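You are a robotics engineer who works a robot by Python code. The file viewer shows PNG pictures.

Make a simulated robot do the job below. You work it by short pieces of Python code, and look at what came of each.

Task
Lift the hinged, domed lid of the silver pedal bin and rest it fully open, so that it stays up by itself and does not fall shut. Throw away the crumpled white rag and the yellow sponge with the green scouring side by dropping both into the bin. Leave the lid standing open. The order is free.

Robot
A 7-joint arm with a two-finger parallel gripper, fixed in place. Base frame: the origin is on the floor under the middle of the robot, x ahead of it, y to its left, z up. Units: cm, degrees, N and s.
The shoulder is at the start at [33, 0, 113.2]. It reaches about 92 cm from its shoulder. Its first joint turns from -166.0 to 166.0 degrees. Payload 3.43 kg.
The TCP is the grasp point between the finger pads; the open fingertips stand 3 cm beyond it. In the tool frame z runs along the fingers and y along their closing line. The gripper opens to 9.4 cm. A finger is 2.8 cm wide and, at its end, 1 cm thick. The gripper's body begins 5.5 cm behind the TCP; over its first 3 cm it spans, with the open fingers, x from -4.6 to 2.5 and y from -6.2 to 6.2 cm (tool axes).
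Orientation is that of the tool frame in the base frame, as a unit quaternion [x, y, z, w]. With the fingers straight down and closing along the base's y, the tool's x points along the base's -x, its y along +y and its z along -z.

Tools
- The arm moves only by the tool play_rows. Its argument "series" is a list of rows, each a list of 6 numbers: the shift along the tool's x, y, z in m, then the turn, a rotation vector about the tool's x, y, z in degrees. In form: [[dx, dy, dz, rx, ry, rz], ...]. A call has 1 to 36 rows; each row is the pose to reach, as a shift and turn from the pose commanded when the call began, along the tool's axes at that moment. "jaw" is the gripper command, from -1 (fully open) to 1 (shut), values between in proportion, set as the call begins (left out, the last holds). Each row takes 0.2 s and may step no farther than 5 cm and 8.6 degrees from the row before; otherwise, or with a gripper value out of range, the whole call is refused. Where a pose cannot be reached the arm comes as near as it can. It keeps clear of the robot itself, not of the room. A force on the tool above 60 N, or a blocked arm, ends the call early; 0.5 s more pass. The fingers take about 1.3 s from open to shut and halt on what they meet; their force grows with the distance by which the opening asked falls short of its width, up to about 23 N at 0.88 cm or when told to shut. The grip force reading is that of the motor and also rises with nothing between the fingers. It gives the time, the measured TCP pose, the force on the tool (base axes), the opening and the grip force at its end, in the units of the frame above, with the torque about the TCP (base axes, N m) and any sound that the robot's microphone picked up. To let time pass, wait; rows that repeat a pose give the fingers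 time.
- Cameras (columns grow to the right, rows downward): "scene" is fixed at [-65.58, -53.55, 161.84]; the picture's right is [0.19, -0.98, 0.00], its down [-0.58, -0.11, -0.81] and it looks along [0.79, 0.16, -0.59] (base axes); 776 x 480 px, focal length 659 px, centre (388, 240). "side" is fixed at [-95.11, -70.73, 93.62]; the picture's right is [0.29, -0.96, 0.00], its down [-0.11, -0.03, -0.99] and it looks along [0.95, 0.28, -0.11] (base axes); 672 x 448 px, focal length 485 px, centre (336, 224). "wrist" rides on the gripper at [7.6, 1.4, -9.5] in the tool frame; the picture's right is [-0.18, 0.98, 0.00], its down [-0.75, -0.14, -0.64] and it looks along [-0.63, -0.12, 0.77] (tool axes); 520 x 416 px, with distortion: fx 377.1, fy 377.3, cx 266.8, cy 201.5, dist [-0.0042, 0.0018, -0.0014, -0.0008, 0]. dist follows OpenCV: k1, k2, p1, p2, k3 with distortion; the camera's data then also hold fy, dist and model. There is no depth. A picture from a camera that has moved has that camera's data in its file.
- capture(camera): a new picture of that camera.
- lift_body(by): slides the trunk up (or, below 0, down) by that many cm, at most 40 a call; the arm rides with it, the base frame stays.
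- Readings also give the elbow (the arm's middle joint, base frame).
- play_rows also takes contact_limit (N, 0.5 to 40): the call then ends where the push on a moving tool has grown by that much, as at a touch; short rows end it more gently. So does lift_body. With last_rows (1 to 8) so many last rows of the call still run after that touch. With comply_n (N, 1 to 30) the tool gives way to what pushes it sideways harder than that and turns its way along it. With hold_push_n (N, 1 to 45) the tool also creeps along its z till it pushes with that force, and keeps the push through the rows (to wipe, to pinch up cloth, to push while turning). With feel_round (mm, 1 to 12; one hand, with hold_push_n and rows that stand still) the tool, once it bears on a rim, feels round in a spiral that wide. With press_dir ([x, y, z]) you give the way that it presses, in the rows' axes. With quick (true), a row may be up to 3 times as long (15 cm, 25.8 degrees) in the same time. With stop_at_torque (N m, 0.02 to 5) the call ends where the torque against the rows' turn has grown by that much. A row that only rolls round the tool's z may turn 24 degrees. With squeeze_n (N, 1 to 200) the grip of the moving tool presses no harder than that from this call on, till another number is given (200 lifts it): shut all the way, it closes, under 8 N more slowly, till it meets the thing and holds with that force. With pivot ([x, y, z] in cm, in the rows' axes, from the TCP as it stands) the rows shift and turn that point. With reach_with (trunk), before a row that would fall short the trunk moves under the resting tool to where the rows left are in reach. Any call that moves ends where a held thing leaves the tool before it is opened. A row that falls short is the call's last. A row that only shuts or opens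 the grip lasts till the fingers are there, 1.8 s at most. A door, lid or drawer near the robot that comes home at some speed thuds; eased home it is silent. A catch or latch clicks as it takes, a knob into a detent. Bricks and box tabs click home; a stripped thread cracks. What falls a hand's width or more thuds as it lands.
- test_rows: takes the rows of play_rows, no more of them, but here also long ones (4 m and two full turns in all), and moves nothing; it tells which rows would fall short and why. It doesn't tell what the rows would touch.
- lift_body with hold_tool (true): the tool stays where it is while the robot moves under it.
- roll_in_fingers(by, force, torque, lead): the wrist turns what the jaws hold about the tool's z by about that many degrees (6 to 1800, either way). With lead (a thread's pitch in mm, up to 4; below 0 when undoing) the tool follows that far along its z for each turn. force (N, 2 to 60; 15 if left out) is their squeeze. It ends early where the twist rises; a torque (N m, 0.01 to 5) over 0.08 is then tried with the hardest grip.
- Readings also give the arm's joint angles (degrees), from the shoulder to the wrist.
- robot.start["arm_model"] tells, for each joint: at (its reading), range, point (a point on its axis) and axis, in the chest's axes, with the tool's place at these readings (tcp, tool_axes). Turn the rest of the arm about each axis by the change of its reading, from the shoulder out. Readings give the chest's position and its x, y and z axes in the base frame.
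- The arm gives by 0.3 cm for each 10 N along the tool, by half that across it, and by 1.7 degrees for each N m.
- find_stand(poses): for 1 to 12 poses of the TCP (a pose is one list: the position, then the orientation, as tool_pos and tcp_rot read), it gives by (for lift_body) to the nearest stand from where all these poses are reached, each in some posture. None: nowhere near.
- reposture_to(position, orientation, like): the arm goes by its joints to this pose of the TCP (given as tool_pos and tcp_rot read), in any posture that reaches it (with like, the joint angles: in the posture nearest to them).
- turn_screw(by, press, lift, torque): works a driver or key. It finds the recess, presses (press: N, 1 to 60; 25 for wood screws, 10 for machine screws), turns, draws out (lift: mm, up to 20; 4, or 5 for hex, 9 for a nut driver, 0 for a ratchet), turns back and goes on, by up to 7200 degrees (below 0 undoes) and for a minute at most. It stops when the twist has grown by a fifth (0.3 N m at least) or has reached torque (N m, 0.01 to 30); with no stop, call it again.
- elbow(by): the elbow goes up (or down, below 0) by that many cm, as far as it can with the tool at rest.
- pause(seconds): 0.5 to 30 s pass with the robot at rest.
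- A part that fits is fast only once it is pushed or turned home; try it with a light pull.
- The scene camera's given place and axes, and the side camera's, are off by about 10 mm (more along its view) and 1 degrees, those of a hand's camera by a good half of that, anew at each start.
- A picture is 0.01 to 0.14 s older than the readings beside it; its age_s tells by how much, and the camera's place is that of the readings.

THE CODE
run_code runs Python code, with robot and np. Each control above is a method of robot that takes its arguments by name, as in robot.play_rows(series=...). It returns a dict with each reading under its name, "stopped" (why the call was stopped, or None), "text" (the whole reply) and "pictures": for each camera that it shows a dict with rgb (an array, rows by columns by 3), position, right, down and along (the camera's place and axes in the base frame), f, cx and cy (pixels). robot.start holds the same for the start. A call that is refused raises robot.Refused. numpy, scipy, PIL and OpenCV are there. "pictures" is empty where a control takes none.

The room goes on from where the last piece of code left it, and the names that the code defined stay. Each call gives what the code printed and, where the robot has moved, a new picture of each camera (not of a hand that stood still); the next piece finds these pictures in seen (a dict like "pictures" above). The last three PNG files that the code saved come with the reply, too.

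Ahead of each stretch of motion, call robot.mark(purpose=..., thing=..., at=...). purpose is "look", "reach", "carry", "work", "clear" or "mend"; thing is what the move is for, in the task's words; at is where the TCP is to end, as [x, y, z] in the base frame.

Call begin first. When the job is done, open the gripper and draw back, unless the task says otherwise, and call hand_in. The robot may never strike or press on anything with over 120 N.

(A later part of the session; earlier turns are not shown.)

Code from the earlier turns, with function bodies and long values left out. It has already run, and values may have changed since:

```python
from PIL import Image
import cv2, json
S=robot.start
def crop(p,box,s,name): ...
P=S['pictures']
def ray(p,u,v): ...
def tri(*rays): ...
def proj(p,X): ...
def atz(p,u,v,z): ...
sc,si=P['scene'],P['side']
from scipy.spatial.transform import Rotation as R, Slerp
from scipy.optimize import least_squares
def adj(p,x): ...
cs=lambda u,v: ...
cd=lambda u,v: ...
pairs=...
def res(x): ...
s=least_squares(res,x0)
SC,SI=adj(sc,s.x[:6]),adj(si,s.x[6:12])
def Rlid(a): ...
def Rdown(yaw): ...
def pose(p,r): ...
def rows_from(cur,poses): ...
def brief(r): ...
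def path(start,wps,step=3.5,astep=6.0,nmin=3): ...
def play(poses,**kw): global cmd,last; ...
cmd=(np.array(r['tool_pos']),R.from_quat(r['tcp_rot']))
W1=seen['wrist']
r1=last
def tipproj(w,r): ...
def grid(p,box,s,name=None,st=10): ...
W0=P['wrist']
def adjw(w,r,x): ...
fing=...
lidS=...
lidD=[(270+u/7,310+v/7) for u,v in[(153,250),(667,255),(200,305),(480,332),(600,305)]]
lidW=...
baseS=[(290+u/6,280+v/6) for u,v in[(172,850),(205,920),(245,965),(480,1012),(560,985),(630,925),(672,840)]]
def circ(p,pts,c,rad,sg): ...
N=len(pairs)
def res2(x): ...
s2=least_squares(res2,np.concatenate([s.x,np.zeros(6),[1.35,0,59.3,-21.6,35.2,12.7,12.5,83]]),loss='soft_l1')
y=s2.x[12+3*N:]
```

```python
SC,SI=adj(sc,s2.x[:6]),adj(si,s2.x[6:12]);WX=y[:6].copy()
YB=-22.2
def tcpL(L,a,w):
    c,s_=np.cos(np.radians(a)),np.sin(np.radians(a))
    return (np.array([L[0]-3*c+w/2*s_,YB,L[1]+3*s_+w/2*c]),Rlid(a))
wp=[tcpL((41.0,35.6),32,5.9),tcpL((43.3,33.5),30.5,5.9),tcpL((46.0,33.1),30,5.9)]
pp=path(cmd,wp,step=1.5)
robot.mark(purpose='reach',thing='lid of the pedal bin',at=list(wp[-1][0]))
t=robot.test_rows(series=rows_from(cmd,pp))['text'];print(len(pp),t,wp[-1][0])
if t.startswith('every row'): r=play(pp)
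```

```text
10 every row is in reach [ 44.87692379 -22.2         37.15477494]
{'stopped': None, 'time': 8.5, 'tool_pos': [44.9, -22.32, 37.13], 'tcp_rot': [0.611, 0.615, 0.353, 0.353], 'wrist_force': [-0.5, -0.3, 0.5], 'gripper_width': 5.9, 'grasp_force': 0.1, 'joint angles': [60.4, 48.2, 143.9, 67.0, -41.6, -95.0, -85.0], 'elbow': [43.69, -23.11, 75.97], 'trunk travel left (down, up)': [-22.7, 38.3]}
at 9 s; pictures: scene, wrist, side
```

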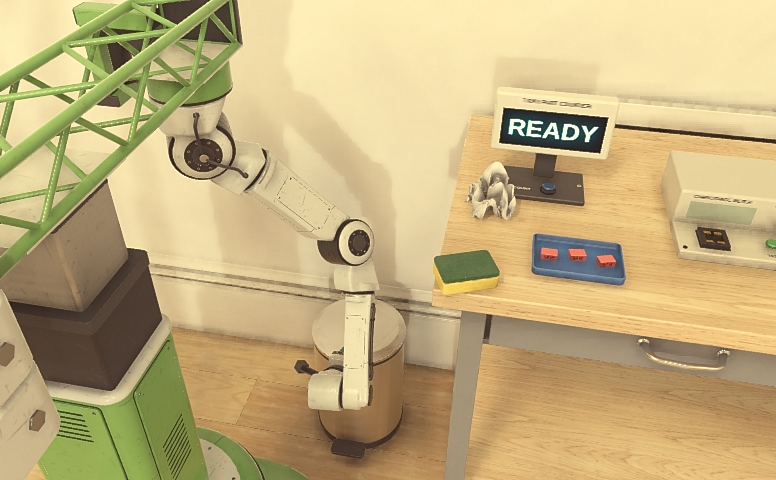

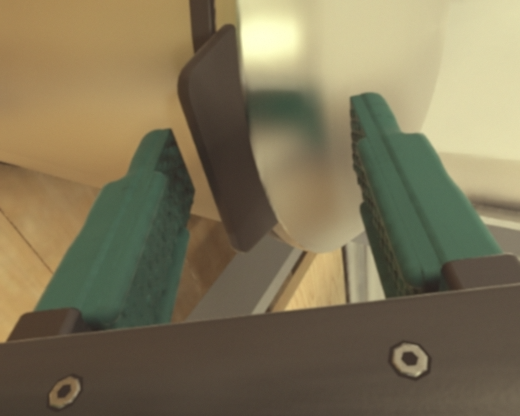

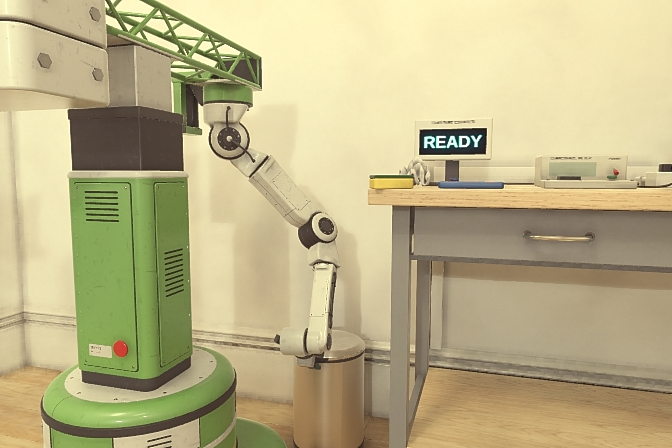

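```python
W2=seen['wrist'];r2=last
w1,w2=adjw(W1,r1,WX),adjw(W2,r2,WX)
print(tri(ray(w1,212,138),ray(w2,238,254)),tri(ray(w1,174,21),ray(w2,178,76)))
print(tri(ray(W1,212,138),ray(W2,238,254)),tri(ray(W1,174,21),ray(W2,178,76)))
print('root',tri(ray(w1,240,127),ray(w2,277,224)))
def aty(p,u,v,yy):
    o,d=ray(p,u,v);return (o+d*(yy-o[1])/d[1]).round(2)
print(aty(w2,238,254,-25.6),aty(w2,178,76,-18.8))
grid(W2,(130,0,390,280),4,'a.png');
```

```text
(array([ 44.85, -25.51,  35.14]), [0.15, 0.15]) (array([ 44.78, -18.76,  35.19]), [0.17, 0.17])
(array([ 44.14, -24.96,  35.68]), [0.13, 0.13]) (array([ 44.54, -18.25,  35.23]), [0.16, 0.16])
root (array([ 47.06, -25.9 ,  35.52]), [0.15, 0.15])
[ 45.03 -25.6   35.16] [ 45.09 -18.8   35.09]
at 9 s; pictures: a.png
```

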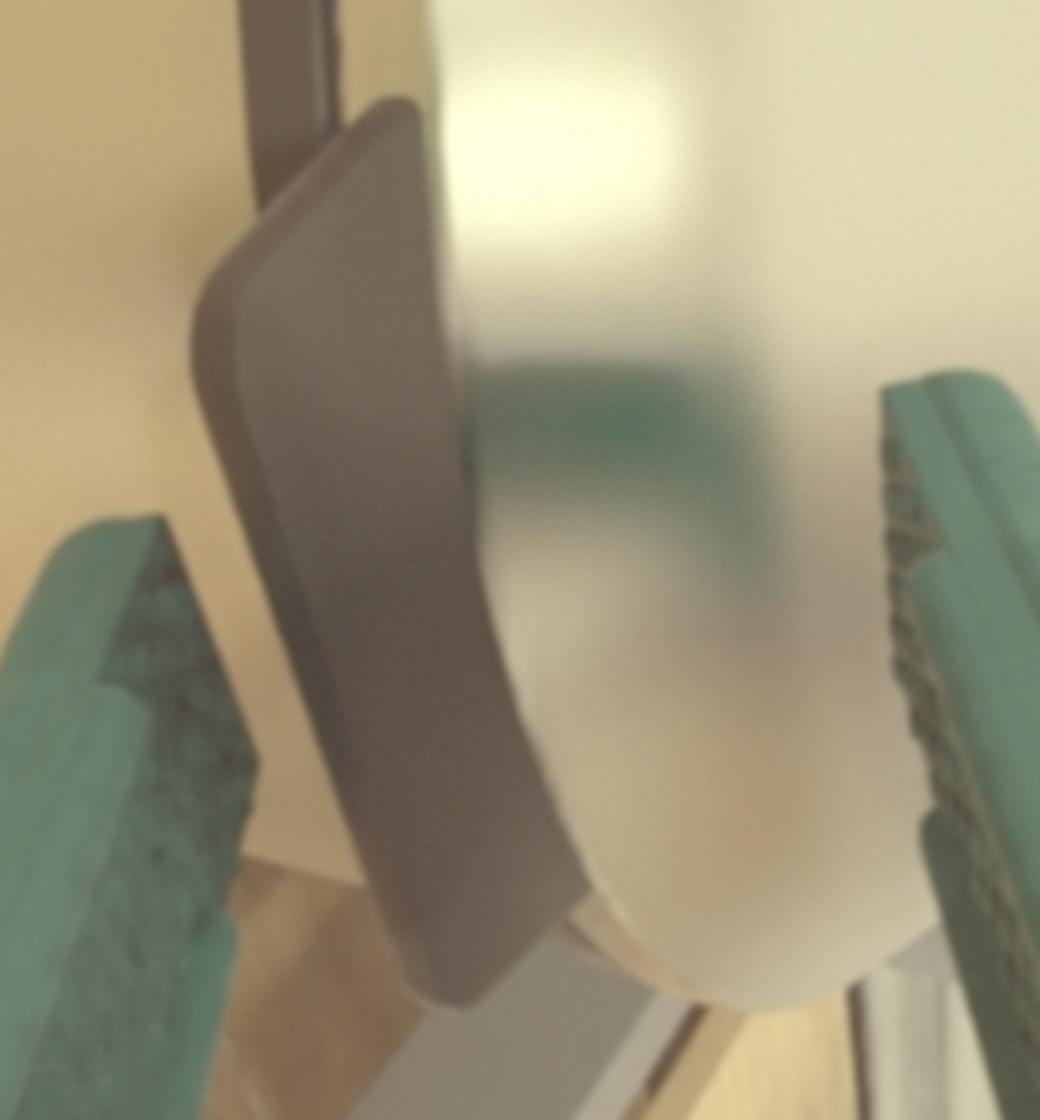

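```python
H=np.array([72.1,34.9]);RT=27.2
def E(th): t=np.radians(th+0.3);return H+RT*np.array([-np.cos(t),np.sin(t)])
def lidpose(th,a,d,w,gap=0):
    c,s_=np.cos(np.radians(a)),np.sin(np.radians(a))
    return tcpL(E(th)+d*np.array([c,-s_])-gap*np.array([s_,c]),a,w)
ths=[-1.5,0,1.5,3.5,6,9,12.5,16.5,20.5,24.5,28.5,32.5,36.5,40,43,45]
pp=[lidpose(t,np.interp(t,[0,10,45],[30,31,46]),np.interp(t,[0,6,25],[1.35,1.45,1.75]),5.9) for t in ths]
robot.mark(purpose='work',thing='lid of the pedal bin',at=list(pp[-1][0]))
t=robot.test_rows(series=rows_from(cmd,pp))['text'];print(len(pp),t,pp[0][0],pp[-1][0])
if t.startswith('every row'): r=play(pp,contact_limit=10)
```

```text
16 every row is in reach [ 44.95202349 -22.2         37.71014112] [ 54.22139353 -22.2         57.18216263]
{'stopped': None, 'time': 18.0, 'tool_pos': [54.06, -22.31, 57.05], 'tcp_rot': [0.657, 0.656, 0.263, 0.264], 'wrist_force': [-0.4, 0.2, 0.1], 'gripper_width': 5.89, 'grasp_force': 0.2, 'joint angles': [29.8, 82.4, 142.5, 118.4, -41.3, -93.9, -79.3], 'elbow': [63.43, -19.94, 95.36], 'trunk travel left (down, up)': [-22.7, 38.3]}
at 18 s; pictures: scene, wrist, side
```

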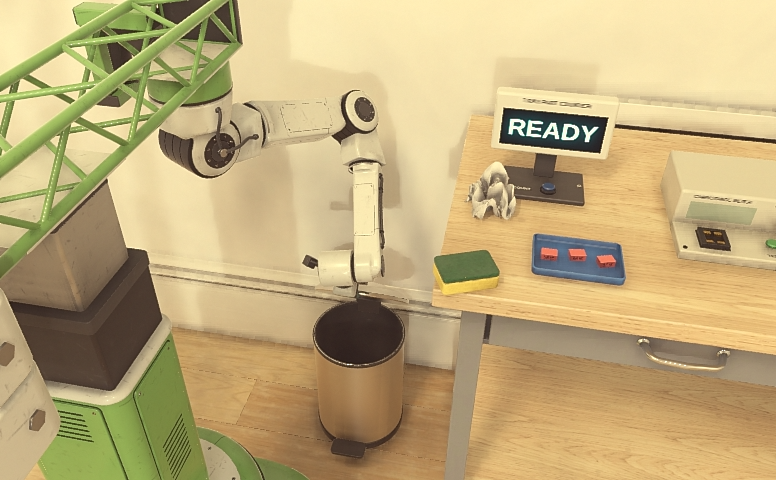

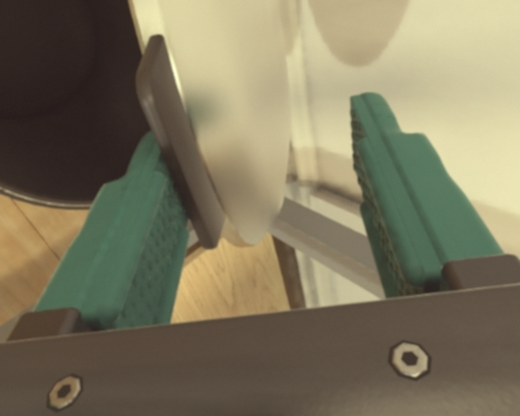

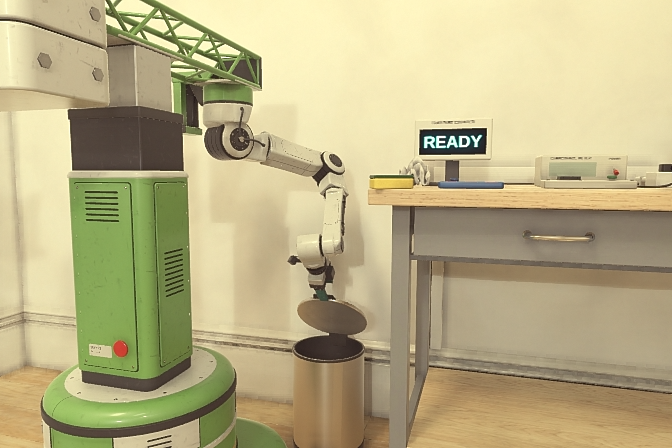

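```python
W3=seen['wrist'];r3=last;P3=dict(seen)
w3=adjw(W3,r3,WX)
a_,b_=aty(w3,204,249,-25.6),aty(w3,136,82,-18.8);print(a_,b_,E(45))
def totool(X,r): return R.from_quat(r['tcp_rot']).inv().apply(np.array(X)-r['tool_pos']).round(2)
print(totool(a_,r3),totool(b_,r3))
grid(W3,(90,0,350,280),4,'a.png');grid(seen['side'],(280,270,380,380),9,'b.png');grid(seen['scene'],(300,260,420,380),8,'c.png');
```

```text
[ 53.09 -25.6   53.61] [ 53.21 -18.8   53.56] [52.96766408 54.23374569]
[-3.29 -3.08  1.82] [ 3.51 -3.03  1.93]
at 18 s; pictures: a.png, b.png, c.png
```

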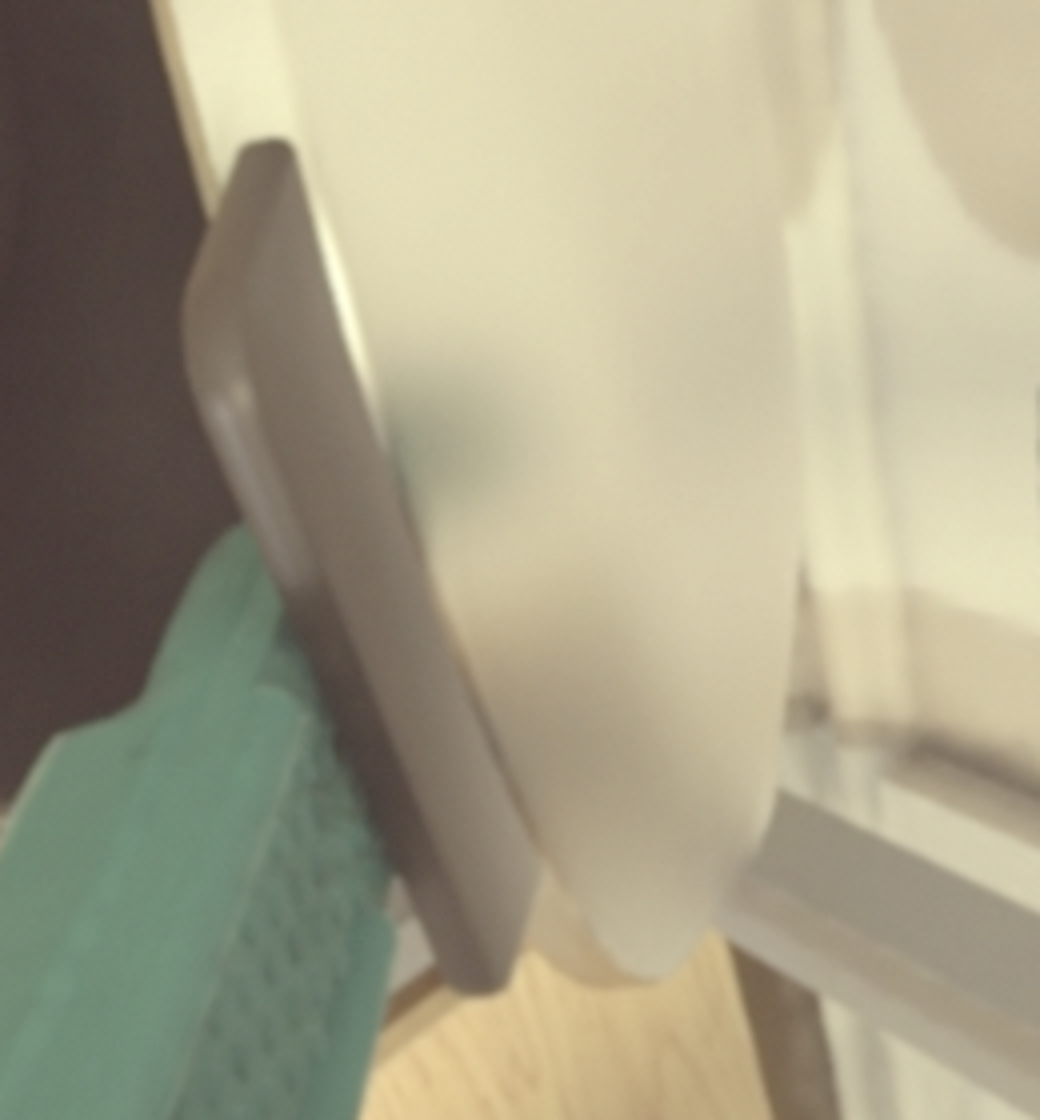

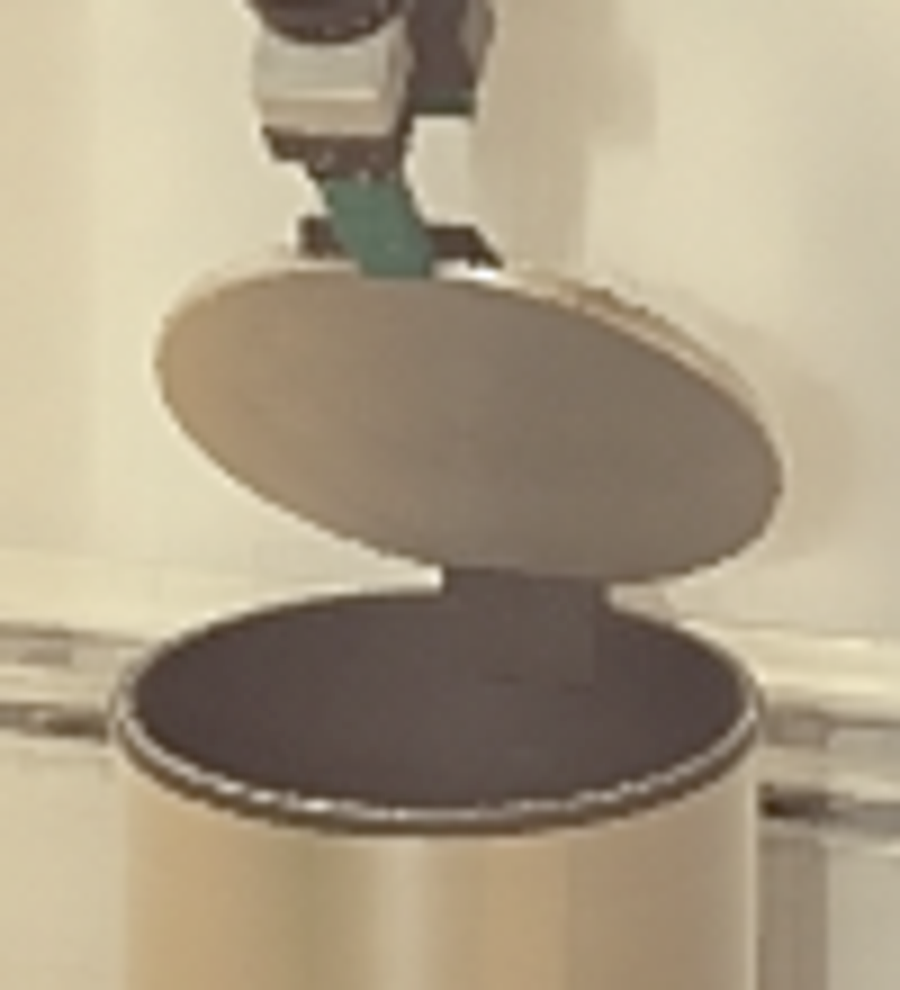

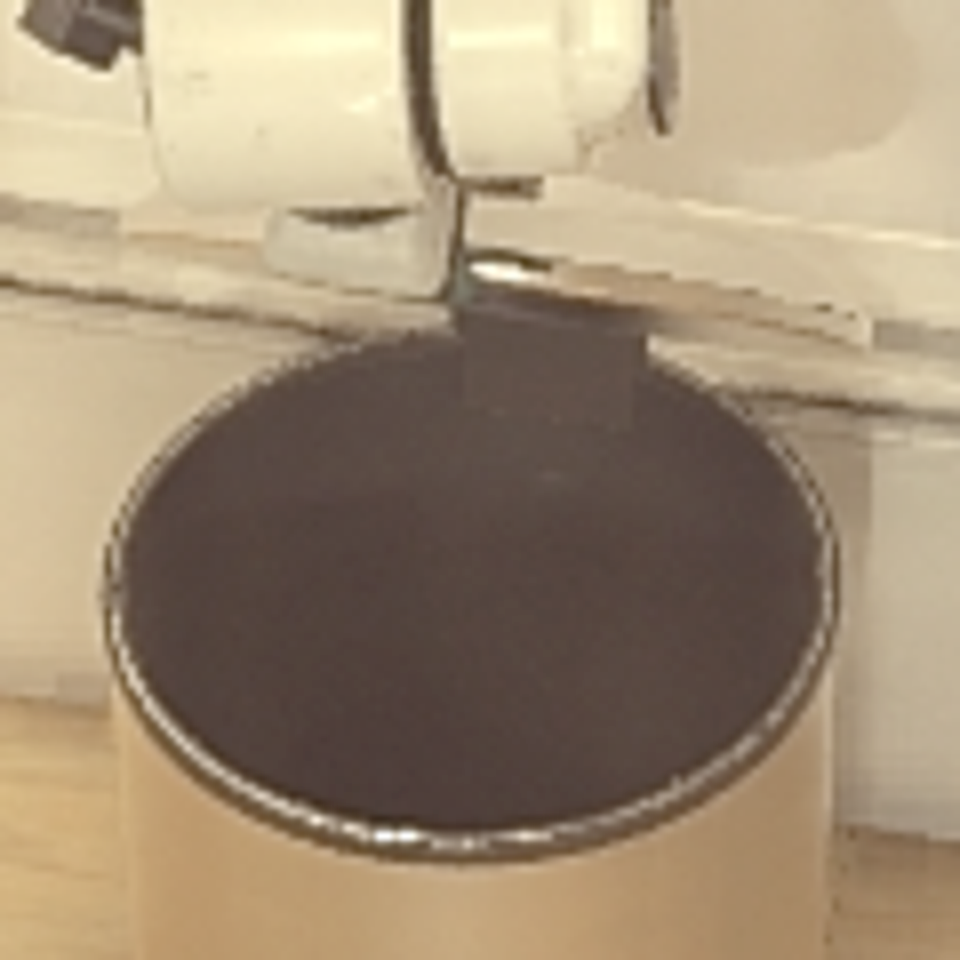

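```python
from scipy.spatial import ConvexHull
cv=lambda o,s,l:[(o[0]+u/s,o[1]+v/s) for u,v in l]
T1=cv((140,0),5,[(270,2),(200,70),(176,125),(185,180),(250,380),(335,640),(380,686),(440,668),(480,648)])
T2=cv((130,0),4,[(400,96),(370,105),(300,175),(215,262),(192,330),(200,400),(260,560),(340,770),(410,965),(435,1000),(465,1008),(520,958),(565,915)])
T3=cv((90,0),4,[(280,138),(240,148),(210,225),(186,300),(190,370),(240,510),(400,885),(445,985),(485,996),(508,975),(530,900)])
U2=cv((130,0),4,[(432,10),(442,200),(460,370),(478,540),(520,720),(590,885),(650,965),(720,1003),(780,1010)])
D2=cv((130,0),4,[(335,10),(340,110),(570,920),(630,975)])
U3=cv((90,0),4,[(265,5),(292,135),(560,895),(600,950),(640,975)])
D3=cv((90,0),4,[(150,0),(180,120),(208,215),(528,945),(570,978),(610,988)])
DS=cv((280,270),9,[(156,365),(185,305),(280,268),(520,295),(680,375),(765,450),(780,500),(740,558),(640,585),(440,567),(300,515),(190,430)])
def polyd(C,pts):
    A=C;B=np.roll(C,-1,0);out=[]
    for u in pts:
        d=B-A;t=np.clip(((u-A)*d).sum(1)/np.maximum((d*d).sum(1),1e-12),0,1);e=u-(A+t[:,None]*d);n=np.linalg.norm(e,axis=1);i=n.argmin()
        out.append(n[i]*np.sign(d[i,0]*e[i,1]-d[i,1]*e[i,0]))
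    return out
def tabpts(xf,xb,yc,hw,z0,z1,rc):
    o=[]
    for cx_,cy_,a0 in[(xf+rc,yc+hw-rc,90),(xf+rc,yc-hw+rc,180),(xb-rc,yc-hw+rc,270),(xb-rc,yc+hw-rc,0)]:
        for a in np.radians(a0+np.linspace(0,90,8)):
            for z in(z0,z1):o.append([cx_+rc*np.cos(a),cy_+rc*np.sin(a),z])
    return np.array(o)
tt=np.linspace(0,2*np.pi,360,endpoint=False)
ring=lambda cx_,cy_,z,rad:np.stack([cx_+rad*np.cos(tt),cy_+rad*np.sin(tt),z+0*tt],1)
def lidrot(X,h,th): c=np.array([h[0],0,h[1]]);return R.from_euler('y',th,degrees=True).apply(X-c)+c
def hull(p,X): C=proj(p,X);return C[ConvexHull(C).vertices]
def res3(v):
    xf,xb,yc,hw,z0,z1,rc,cx_,zu,zd,rad,hx,hz,th=v[:14];wx=v[14:20]
    a,b,c=adjw(W1,r1,wx),adjw(W2,r2,wx),adjw(W3,r3,wx)
    T=tabpts(xf,xb,yc,hw,z0,z1,rc);U=ring(cx_,yc,zu,rad);D=ring(cx_,yc,zd,rad);f=lambda X:lidrot(X,(hx,hz),th)
    r=polyd(hull(a,T),T1)+polyd(hull(b,T),T2)+polyd(hull(c,f(T)),T3)
    r+=polyd(proj(a,U),lidW)+polyd(proj(b,U),U2)+polyd(proj(b,D),D2)+polyd(proj(c,f(U)),U3)+polyd(proj(c,f(D)),D3)
    r+=list(np.array(polyd(proj(SI,f(D))+v[20:22],DS)+polyd(proj(SI,U)+v[20:22],lidD))/0.4)+list(v[20:22]/1.)+polyd(proj(SC,U),lidS)
    r+=list((wx-WX)[:3]/0.3)+list((wx-WX)[3:]/0.1)+[(hx-72.1)/2,(hz-34.9)/2]
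    return np.array(r)
s3=least_squares(res3,np.concatenate([[44.9,47.3,-22.2,3.4,35,35.5,0.4,59.3,35.5,34.6,12.67,72.1,34.9,45],WX,[0,0]]),loss='soft_l1')
print(s3.cost,s3.x.round(2));print(np.sqrt(np.diag(np.linalg.inv(s3.jac.T@s3.jac))).round(2));print(s3.fun.round(1))
v=s3.x;e=lidrot(np.array([v[0],v[2],v[4]]),v[11:13],v[13]);print(e,totool(e,r3),totool(lidrot(np.array([v[7]-v[10],v[2],v[9]]),v[11:13],v[13]),r3))
```

```text
53.69428311229709 [ 44.8   49.36 -22.19   3.82  35.04  35.32   1.26  59.29  35.55  34.73
  12.56  71.98  34.56  44.2   -1.62   0.6    0.11  -0.89  -0.54   0.91
  -0.14   0.91]
[0.15 0.25 0.1  0.05 0.2  0.21 0.09 0.19 0.2  0.2  0.08 0.25 0.17 0.4
 0.15 0.16 0.17 0.09 0.18 0.15 0.36 0.63]
[-0.   1.8 -0.9 -0.4 -0.2 -0.1  0.2  1.5 -0.7 -0.6 -2.7  3.   0.2 -2.8
 -1.8  0.1  1.7  2.   0.2  0.1  2.2 -0.9 -0.  -4.   2.   1.1  0.   0.4
 -0.3 -0.6 -0.2  0.5 -1.7 -0.6  0.6  0.9  0.5  0.5  0.6  0.2  0.9  2.1
 -1.6 -1.6 -1.6  1.   1.9  1.6  1.1 -0.9  0.2 -0.9 -0.6 -0.9 -0.4 -0.7
  0.4  0.2 -0.1 -1.6  1.2  1.4  0.9 -1.  -1.4  0.3  1.2 -1.1 -2.2 -0.2
  3.1  2.2  1.  -0.7 -0.4  0.2  1.1  2.8  0.1  1.2  2.3  0.2  0.1 -0.1
  0.9 -0.1  0.7  0.7  0.7  0.6  0.8  0.6  0.1  0.4 -4.9  0.2  0.4 -0.1
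 -3.5 -1.  -0.1 -0.2]
[ 52.82953114 -22.19027299  53.85672768] [ 0.12 -3.1   1.46] [ 0.12 -3.33  3.4 ]
at 18 s; pictures: none, as the robot has not moved
```

```python
H=np.array([72.0,34.4]);RT=27.15
def E(th): t=np.radians(th+1.3);return H+RT*np.array([-np.cos(t),np.sin(t)])
ths=[49.5,51.5,54,57,60.5,64,67.5,71,74.5,78,81,84,86.5,88.5,90.5,92]
pp=[lidpose(t,np.interp(t,[48,92],[46,79]),1.55,1.8) for t in ths]
robot.mark(purpose='work',thing='lid of the pedal bin',at=list(pp[-1][0]))
t=robot.test_rows(series=rows_from(cmd,pp))['text'];print(len(pp),t,cmd[0],pp[0][0],pp[-1][0])
if t.startswith('every row'): r=play(pp,jaw=1-2*1.8/9.4,contact_limit=6)
```

```text
16 every row is in reach [ 54.22139353 -22.2         57.18216263] [ 54.5133786  -22.2         57.11472171] [ 74.16965475 -22.2         63.10006783]
{'stopped': "stopped in row 2: the force on the tool changed by as much as was asked; the commanded pose now lies on the row's line, as far along as the tool got", 'time': 19.0, 'tool_pos': [54.16, -22.29, 56.94], 'tcp_rot': [0.658, 0.657, 0.258, 0.26], 'wrist_force': [-2.0, -1.4, -0.1], 'gripper_width': 1.83, 'grasp_force': 0.6, 'joint angles': [28.1, 82.0, 141.7, 118.6, -40.4, -93.8, -77.7], 'elbow': [63.99, -19.12, 94.68], 'trunk travel left (down, up)': [-22.7, 38.3]}
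at 19 s; pictures: scene, wrist, side
```

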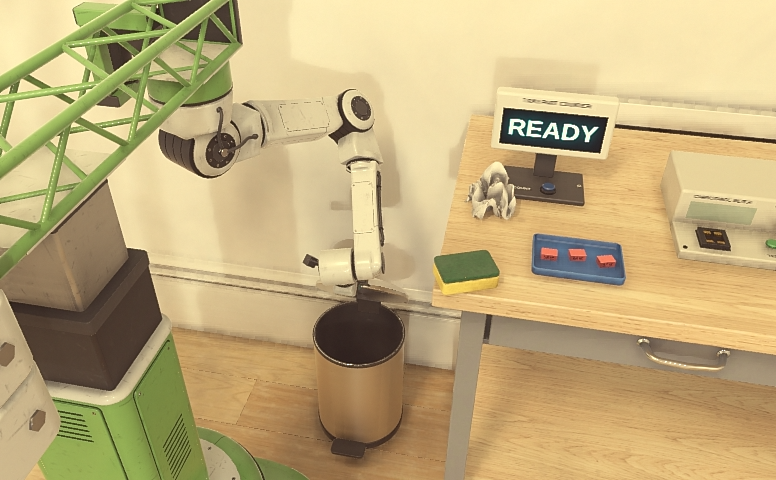

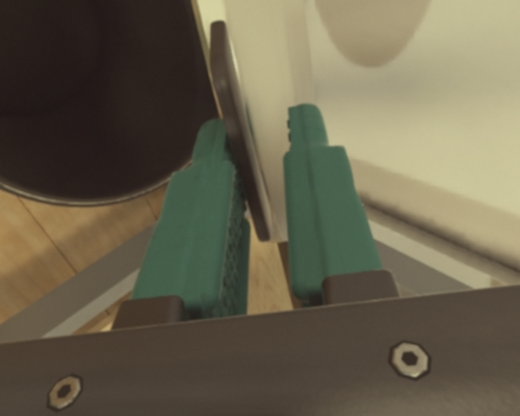

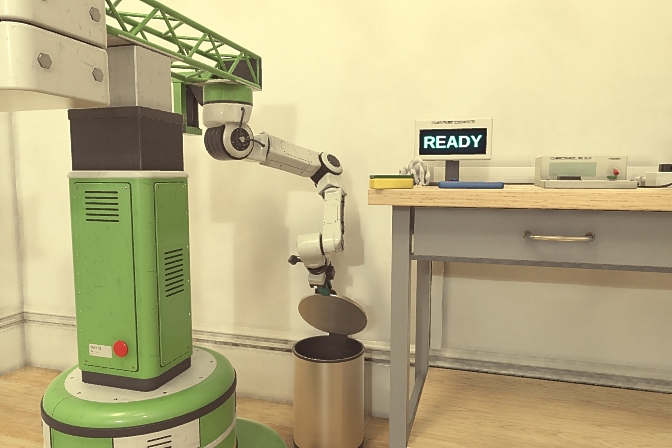

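```python
W4=seen['wrist'];r4=last;print(r4['text'])
w4=adjw(W4,r4,WX)
a_,b_=aty(w4,263,241,-25.6),aty(w4,211,60,-18.8);print(a_,b_,totool(a_,r4),totool(b_,r4))
grid(W4,(160,0,360,260),4,'a.png');grid(seen['side'],(280,270,380,380),9,'b.png');grid(seen['scene'],(300,260,420,380),8,'c.png');
print(robot.capture(camera='wrist')['text'])
```

```text
time: 19.0
tool_pos: [54.16, -22.29, 56.94]
tcp_rot: [0.658, 0.657, 0.258, 0.26]
wrist_force: [-2.0, -1.4, -0.1]
wrist_torque: [-0.03, 0.04, 0.0]
gripper_width: 1.83
grasp_force: 0.6
joint angles: [28.1, 82.0, 141.7, 118.6, -40.4, -93.8, -77.7]
elbow: [63.99, -19.12, 94.68]
joints allow a turn about the tool's z of: [250.0, -190.0]
trunk travel left (down, up): [-22.7, 38.3]
chest position: [33.0, -0.06, 103.17]
chest axes: [[1.0, 0.0, -0.0001], [0.0, 1.0, 0.0001], [0.0001, -0.0001, 1.0]]
stopped in row 2: the force on the tool changed by as much as was asked; the commanded pose now lies on the row's line, as far along as the tool got
[ 54.77 -25.6   55.04] [ 55.06 -18.8   54.46] [-3.3  -0.85  1.82] [ 3.5  -1.03  2.42]
taken
at 19 s; pictures: a.png, b.png, c.png
```

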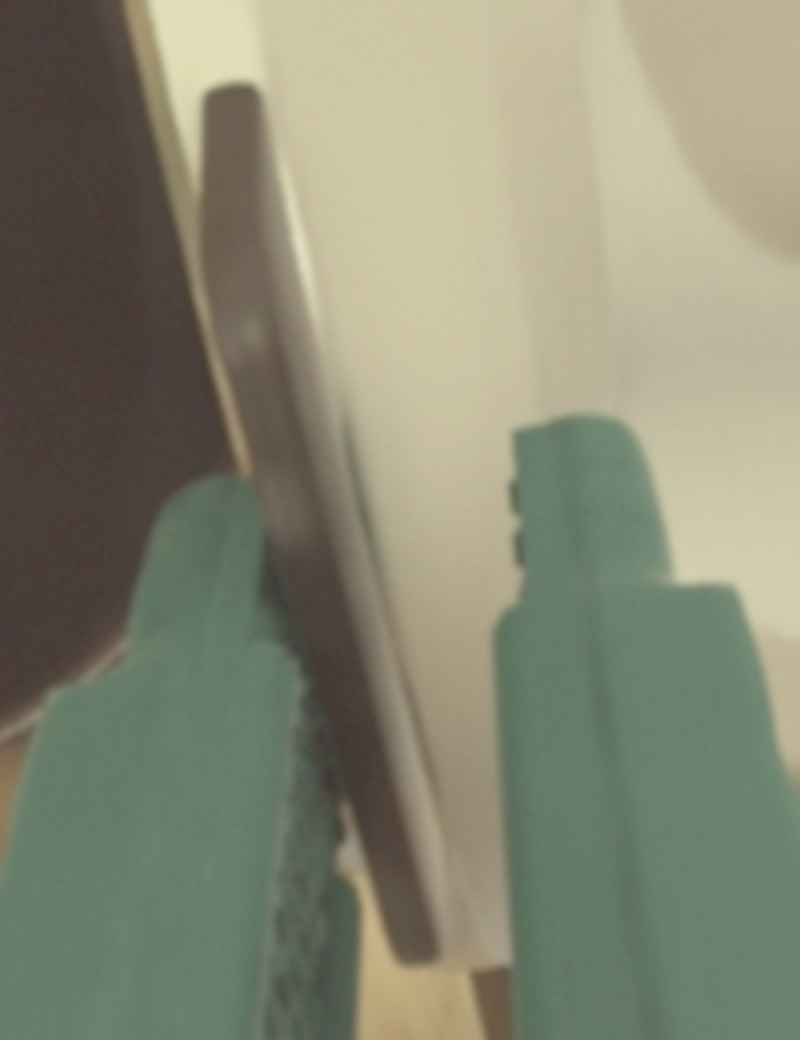

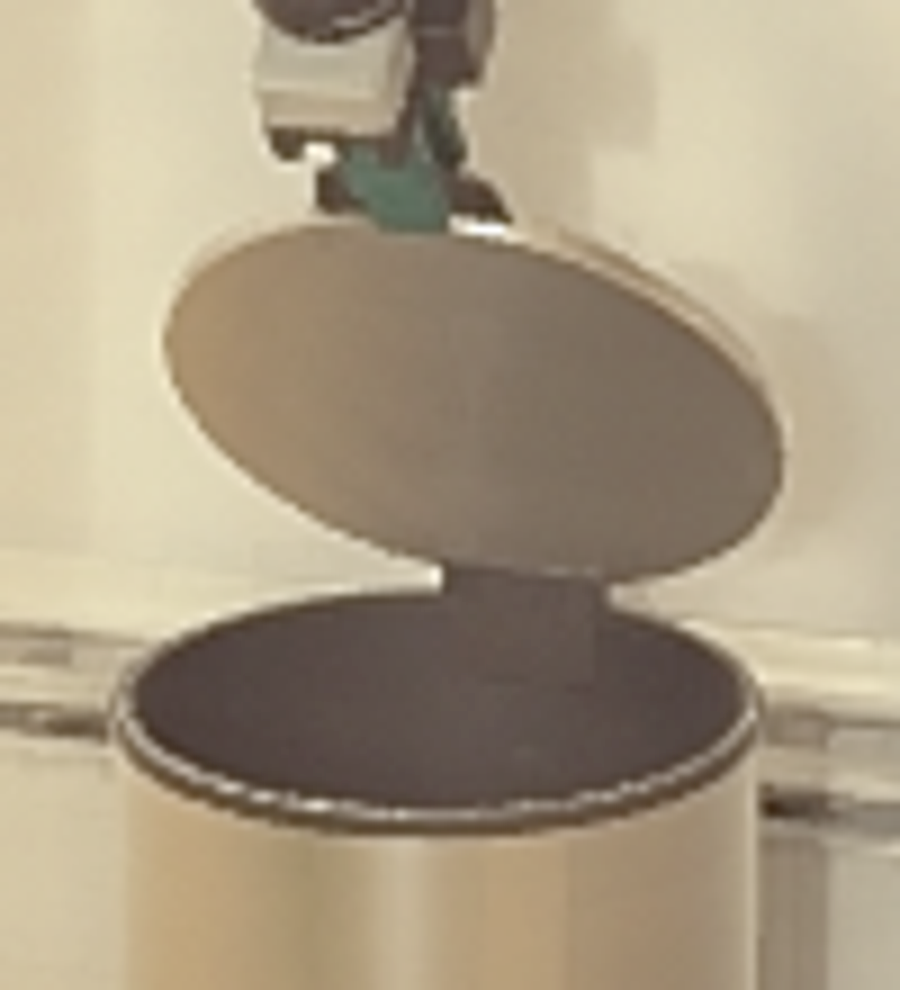

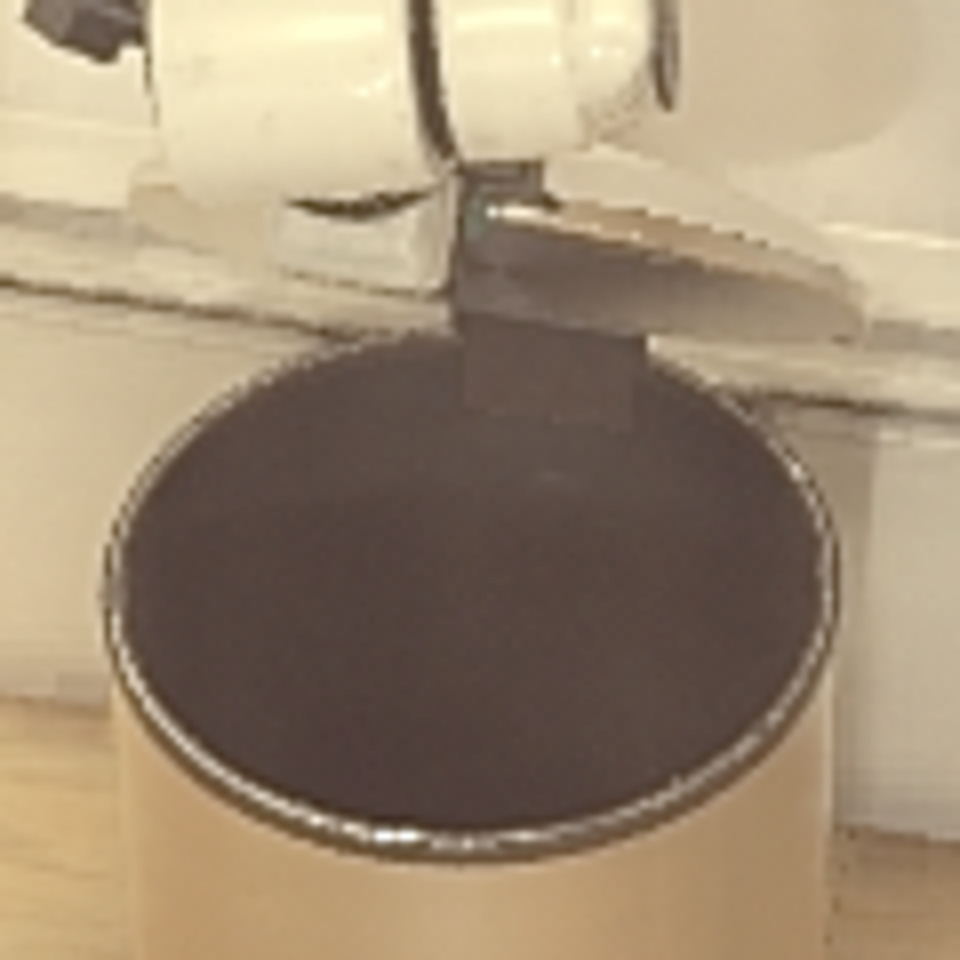

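```python
H=np.array([72.0,34.55])
ths=[51,54,57,60.5,64,67.5,71,74.5,78,81,84,86.5,88.5,90.5,92]
pp=[lidpose(t,np.interp(t,[49,92],[47,80]),1.45,1.8) for t in ths]
robot.mark(purpose='work',thing='lid of the pedal bin',at=list(pp[-1][0]))
t=robot.test_rows(series=rows_from(cmd,pp))['text'];print(len(pp),t,cmd[0],pp[0][0],pp[-1][0])
if t.startswith('every row'): r=play(pp,contact_limit=9)
```

```text
15 every row is in reach [ 54.16 -22.29  56.94] [ 55.04510987 -22.2         57.78917292] [ 74.18003563 -22.2         63.3377157 ]
{'stopped': None, 'time': 28.1, 'tool_pos': [74.2, -22.25, 63.33], 'tcp_rot': [0.705, 0.704, 0.057, 0.06], 'wrist_force': [-5.7, 0.2, 1.5], 'gripper_width': 1.94, 'grasp_force': 2.3, 'joint angles': [-9.8, 95.7, 127.5, 95.6, -80.7, -51.4, -0.4], 'elbow': [69.81, 3.69, 104.5], 'trunk travel left (down, up)': [-22.7, 38.3]}
at 28 s; pictures: scene, wrist, side
```

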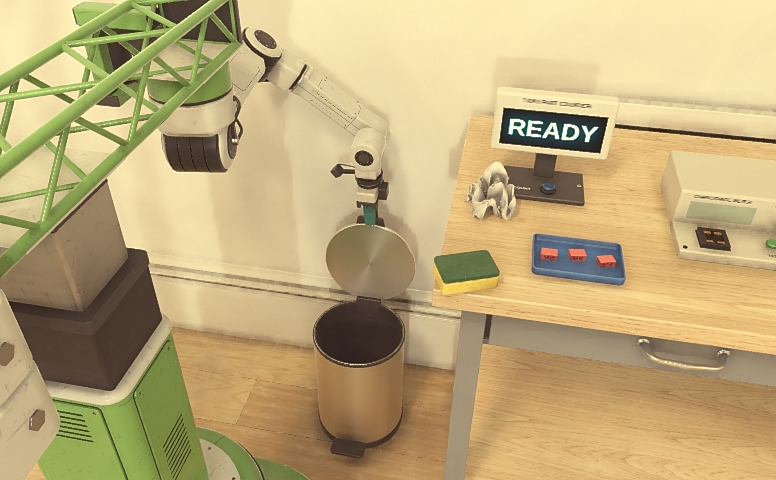

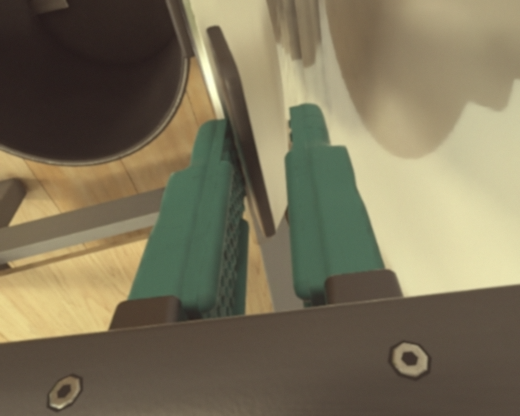

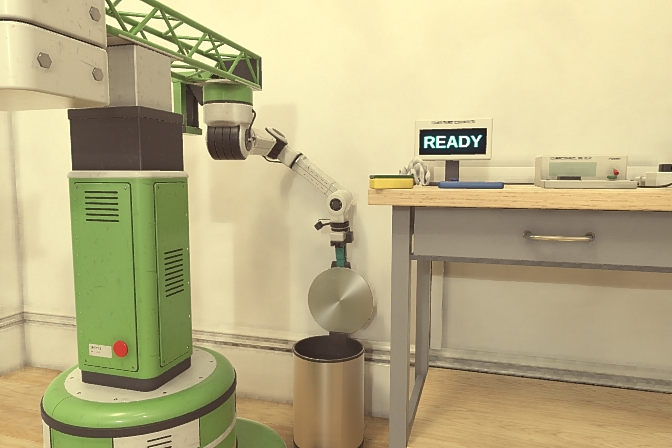

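```python
W5=seen['wrist'];r5=last;P5=dict(seen);print(r5['text'])
grid(W5,(150,0,350,260),4,'a.png')
Image.fromarray(np.hstack([grid(P3['scene'],(305,205,425,465),5),grid(P5['scene'],(305,205,425,465),5)])).save('b.png')
Image.fromarray(np.hstack([grid(P3['side'],(285,250,385,380),7),grid(P5['side'],(285,250,385,380),7)])).save('c.png')
def shift(a,b,box):
    g=lambda p:cv2.cvtColor(p['rgb'][box[1]:box[3],box[0]:box[2]],cv2.COLOR_RGB2GRAY).astype(np.float32)
    M=np.eye(2,3,dtype=np.float32);_,M=cv2.findTransformECC(g(a),g(b),M,cv2.MOTION_TRANSLATION);return M[:,2].round(2)
print(shift(P3['scene'],P5['scene'],(310,325,410,375)),shift(P['scene'],P5['scene'],(320,425,400,465)),shift(P3['side'],P5['side'],(290,345,368,370)))
c=robot.capture(camera='wrist');print(c.keys());print(shift(W5,c['pictures']['wrist'],(195,15,245,90)))
```

```text
time: 28.1
tool_pos: [74.2, -22.25, 63.33]
tcp_rot: [0.705, 0.704, 0.057, 0.06]
wrist_force: [-5.7, 0.2, 1.5]
wrist_torque: [0.01, 0.15, -0.02]
gripper_width: 1.94
grasp_force: 2.3
joint angles: [-9.8, 95.7, 127.5, 95.6, -80.7, -51.4, -0.4]
elbow: [69.81, 3.69, 104.5]
joints allow a turn about the tool's z of: [170.0, -230.0]
trunk travel left (down, up): [-22.7, 38.3]
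chest position: [32.98, -0.05, 103.23]
chest axes: [[1.0, -0.0001, -0.0001], [0.0001, 1.0, 0.0], [0.0001, 0.0, 1.0]]
[-0.1  -0.44] [-0.19 -0.18] [-0.04 -0.27]
dict_keys(['stopped', 'text', 'taken', 'pictures'])
[ 0. -0.]
at 28 s; pictures: a.png, b.png, c.png
```

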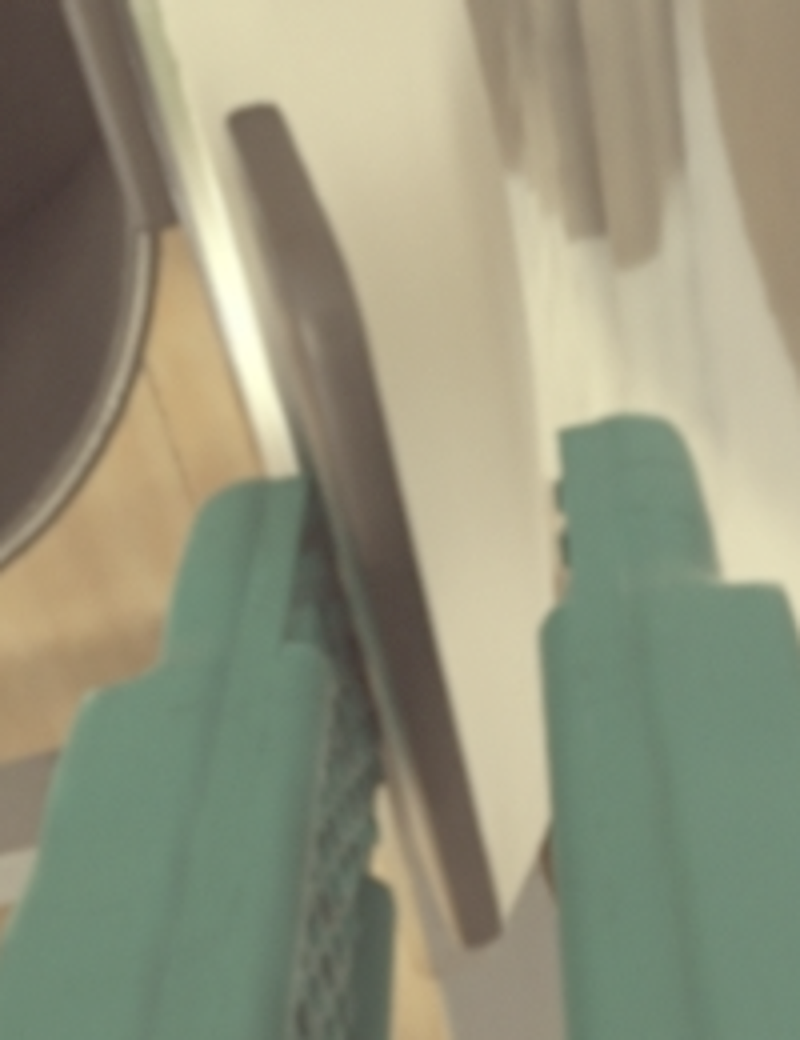

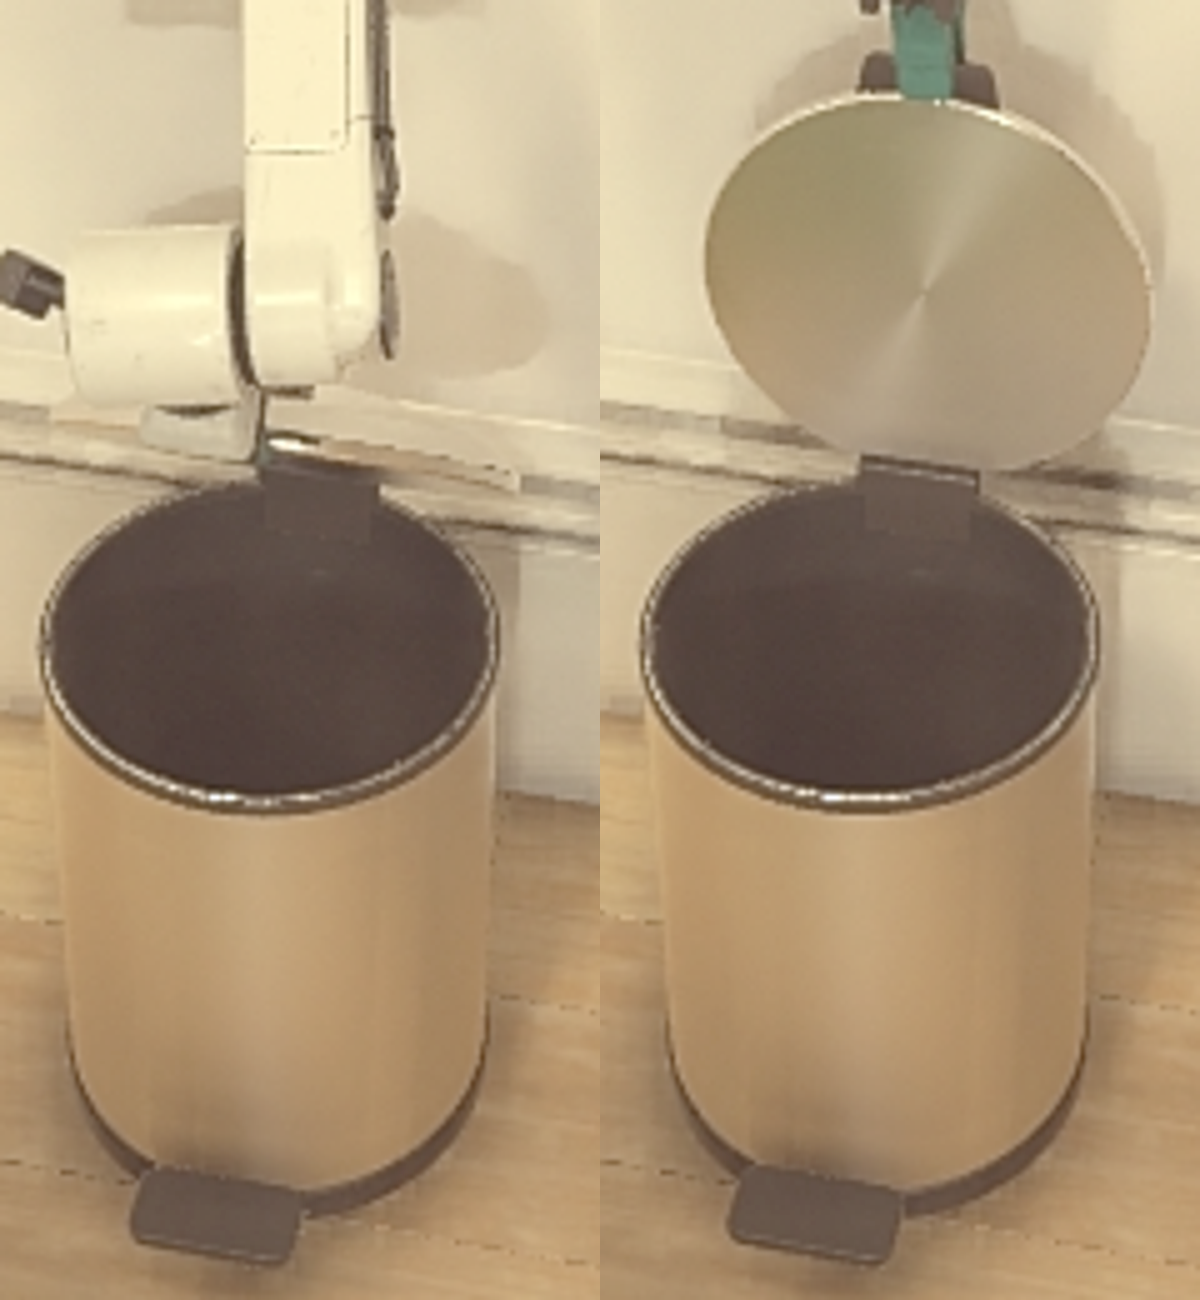

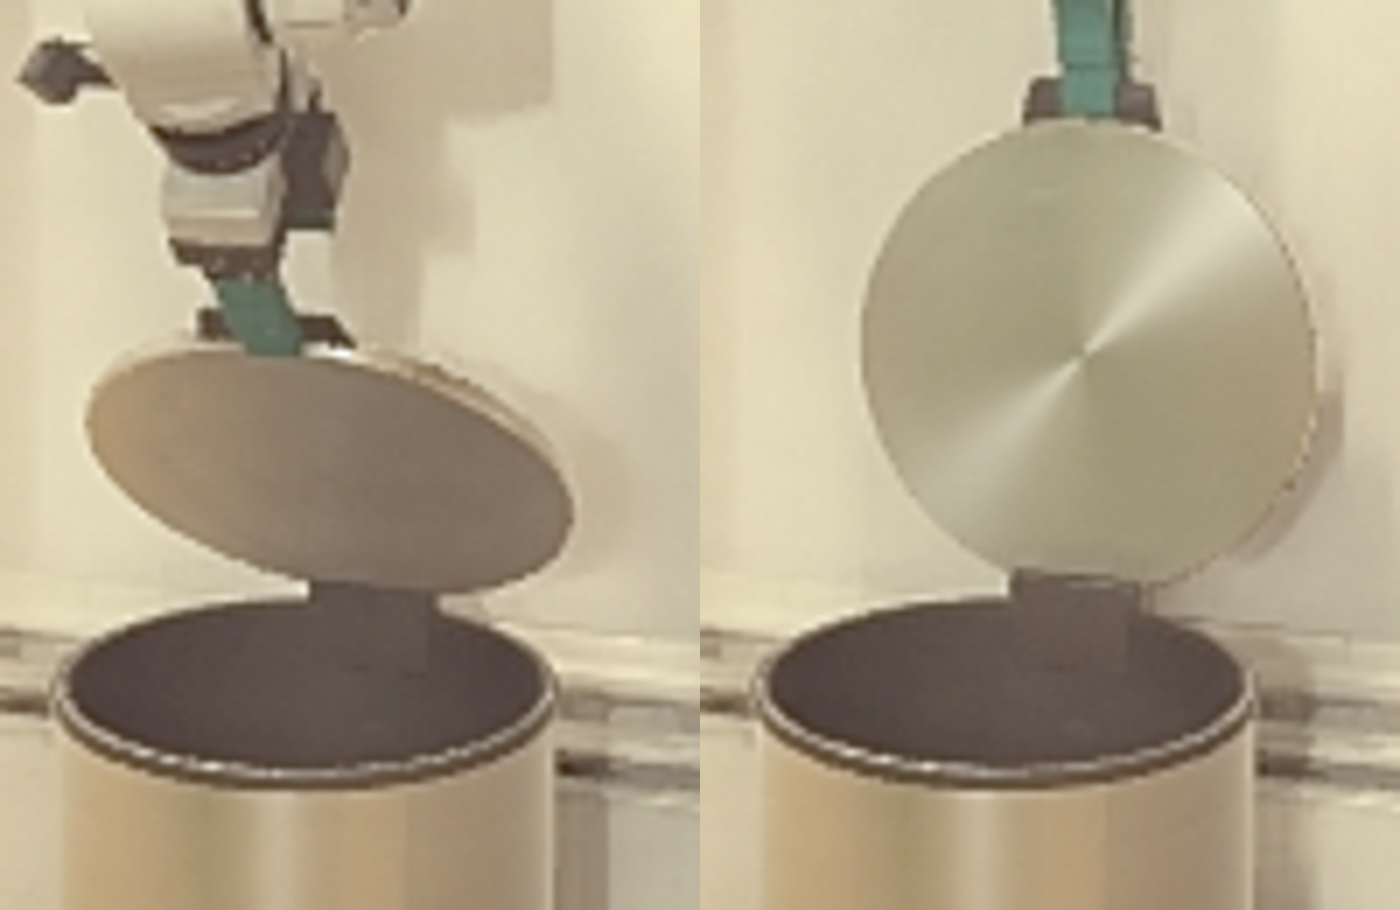

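```python
p=cmd[0]+[-0.2,0,0.5]
robot.mark(purpose='clear',thing='lid of the pedal bin',at=list(p))
pp=[(cmd[0]+(p-cmd[0])*f,cmd[1]) for f in(0.4,0.7,0.85,0.95,1)]
r=play(pp,jaw=-0.5)
```

```text
{'stopped': None, 'time': 29.1, 'tool_pos': [74.29, -22.09, 63.74], 'tcp_rot': [0.705, 0.704, 0.059, 0.062], 'wrist_force': [0.3, -0.8, 0.3], 'gripper_width': 7.08, 'grasp_force': 0.1, 'joint angles': [-9.9, 96.2, 127.1, 96.1, -80.7, -51.8, -0.7], 'elbow': [70.15, 3.19, 104.74], 'trunk travel left (down, up)': [-22.7, 38.3]}
at 29 s; pictures: scene, wrist, side
```

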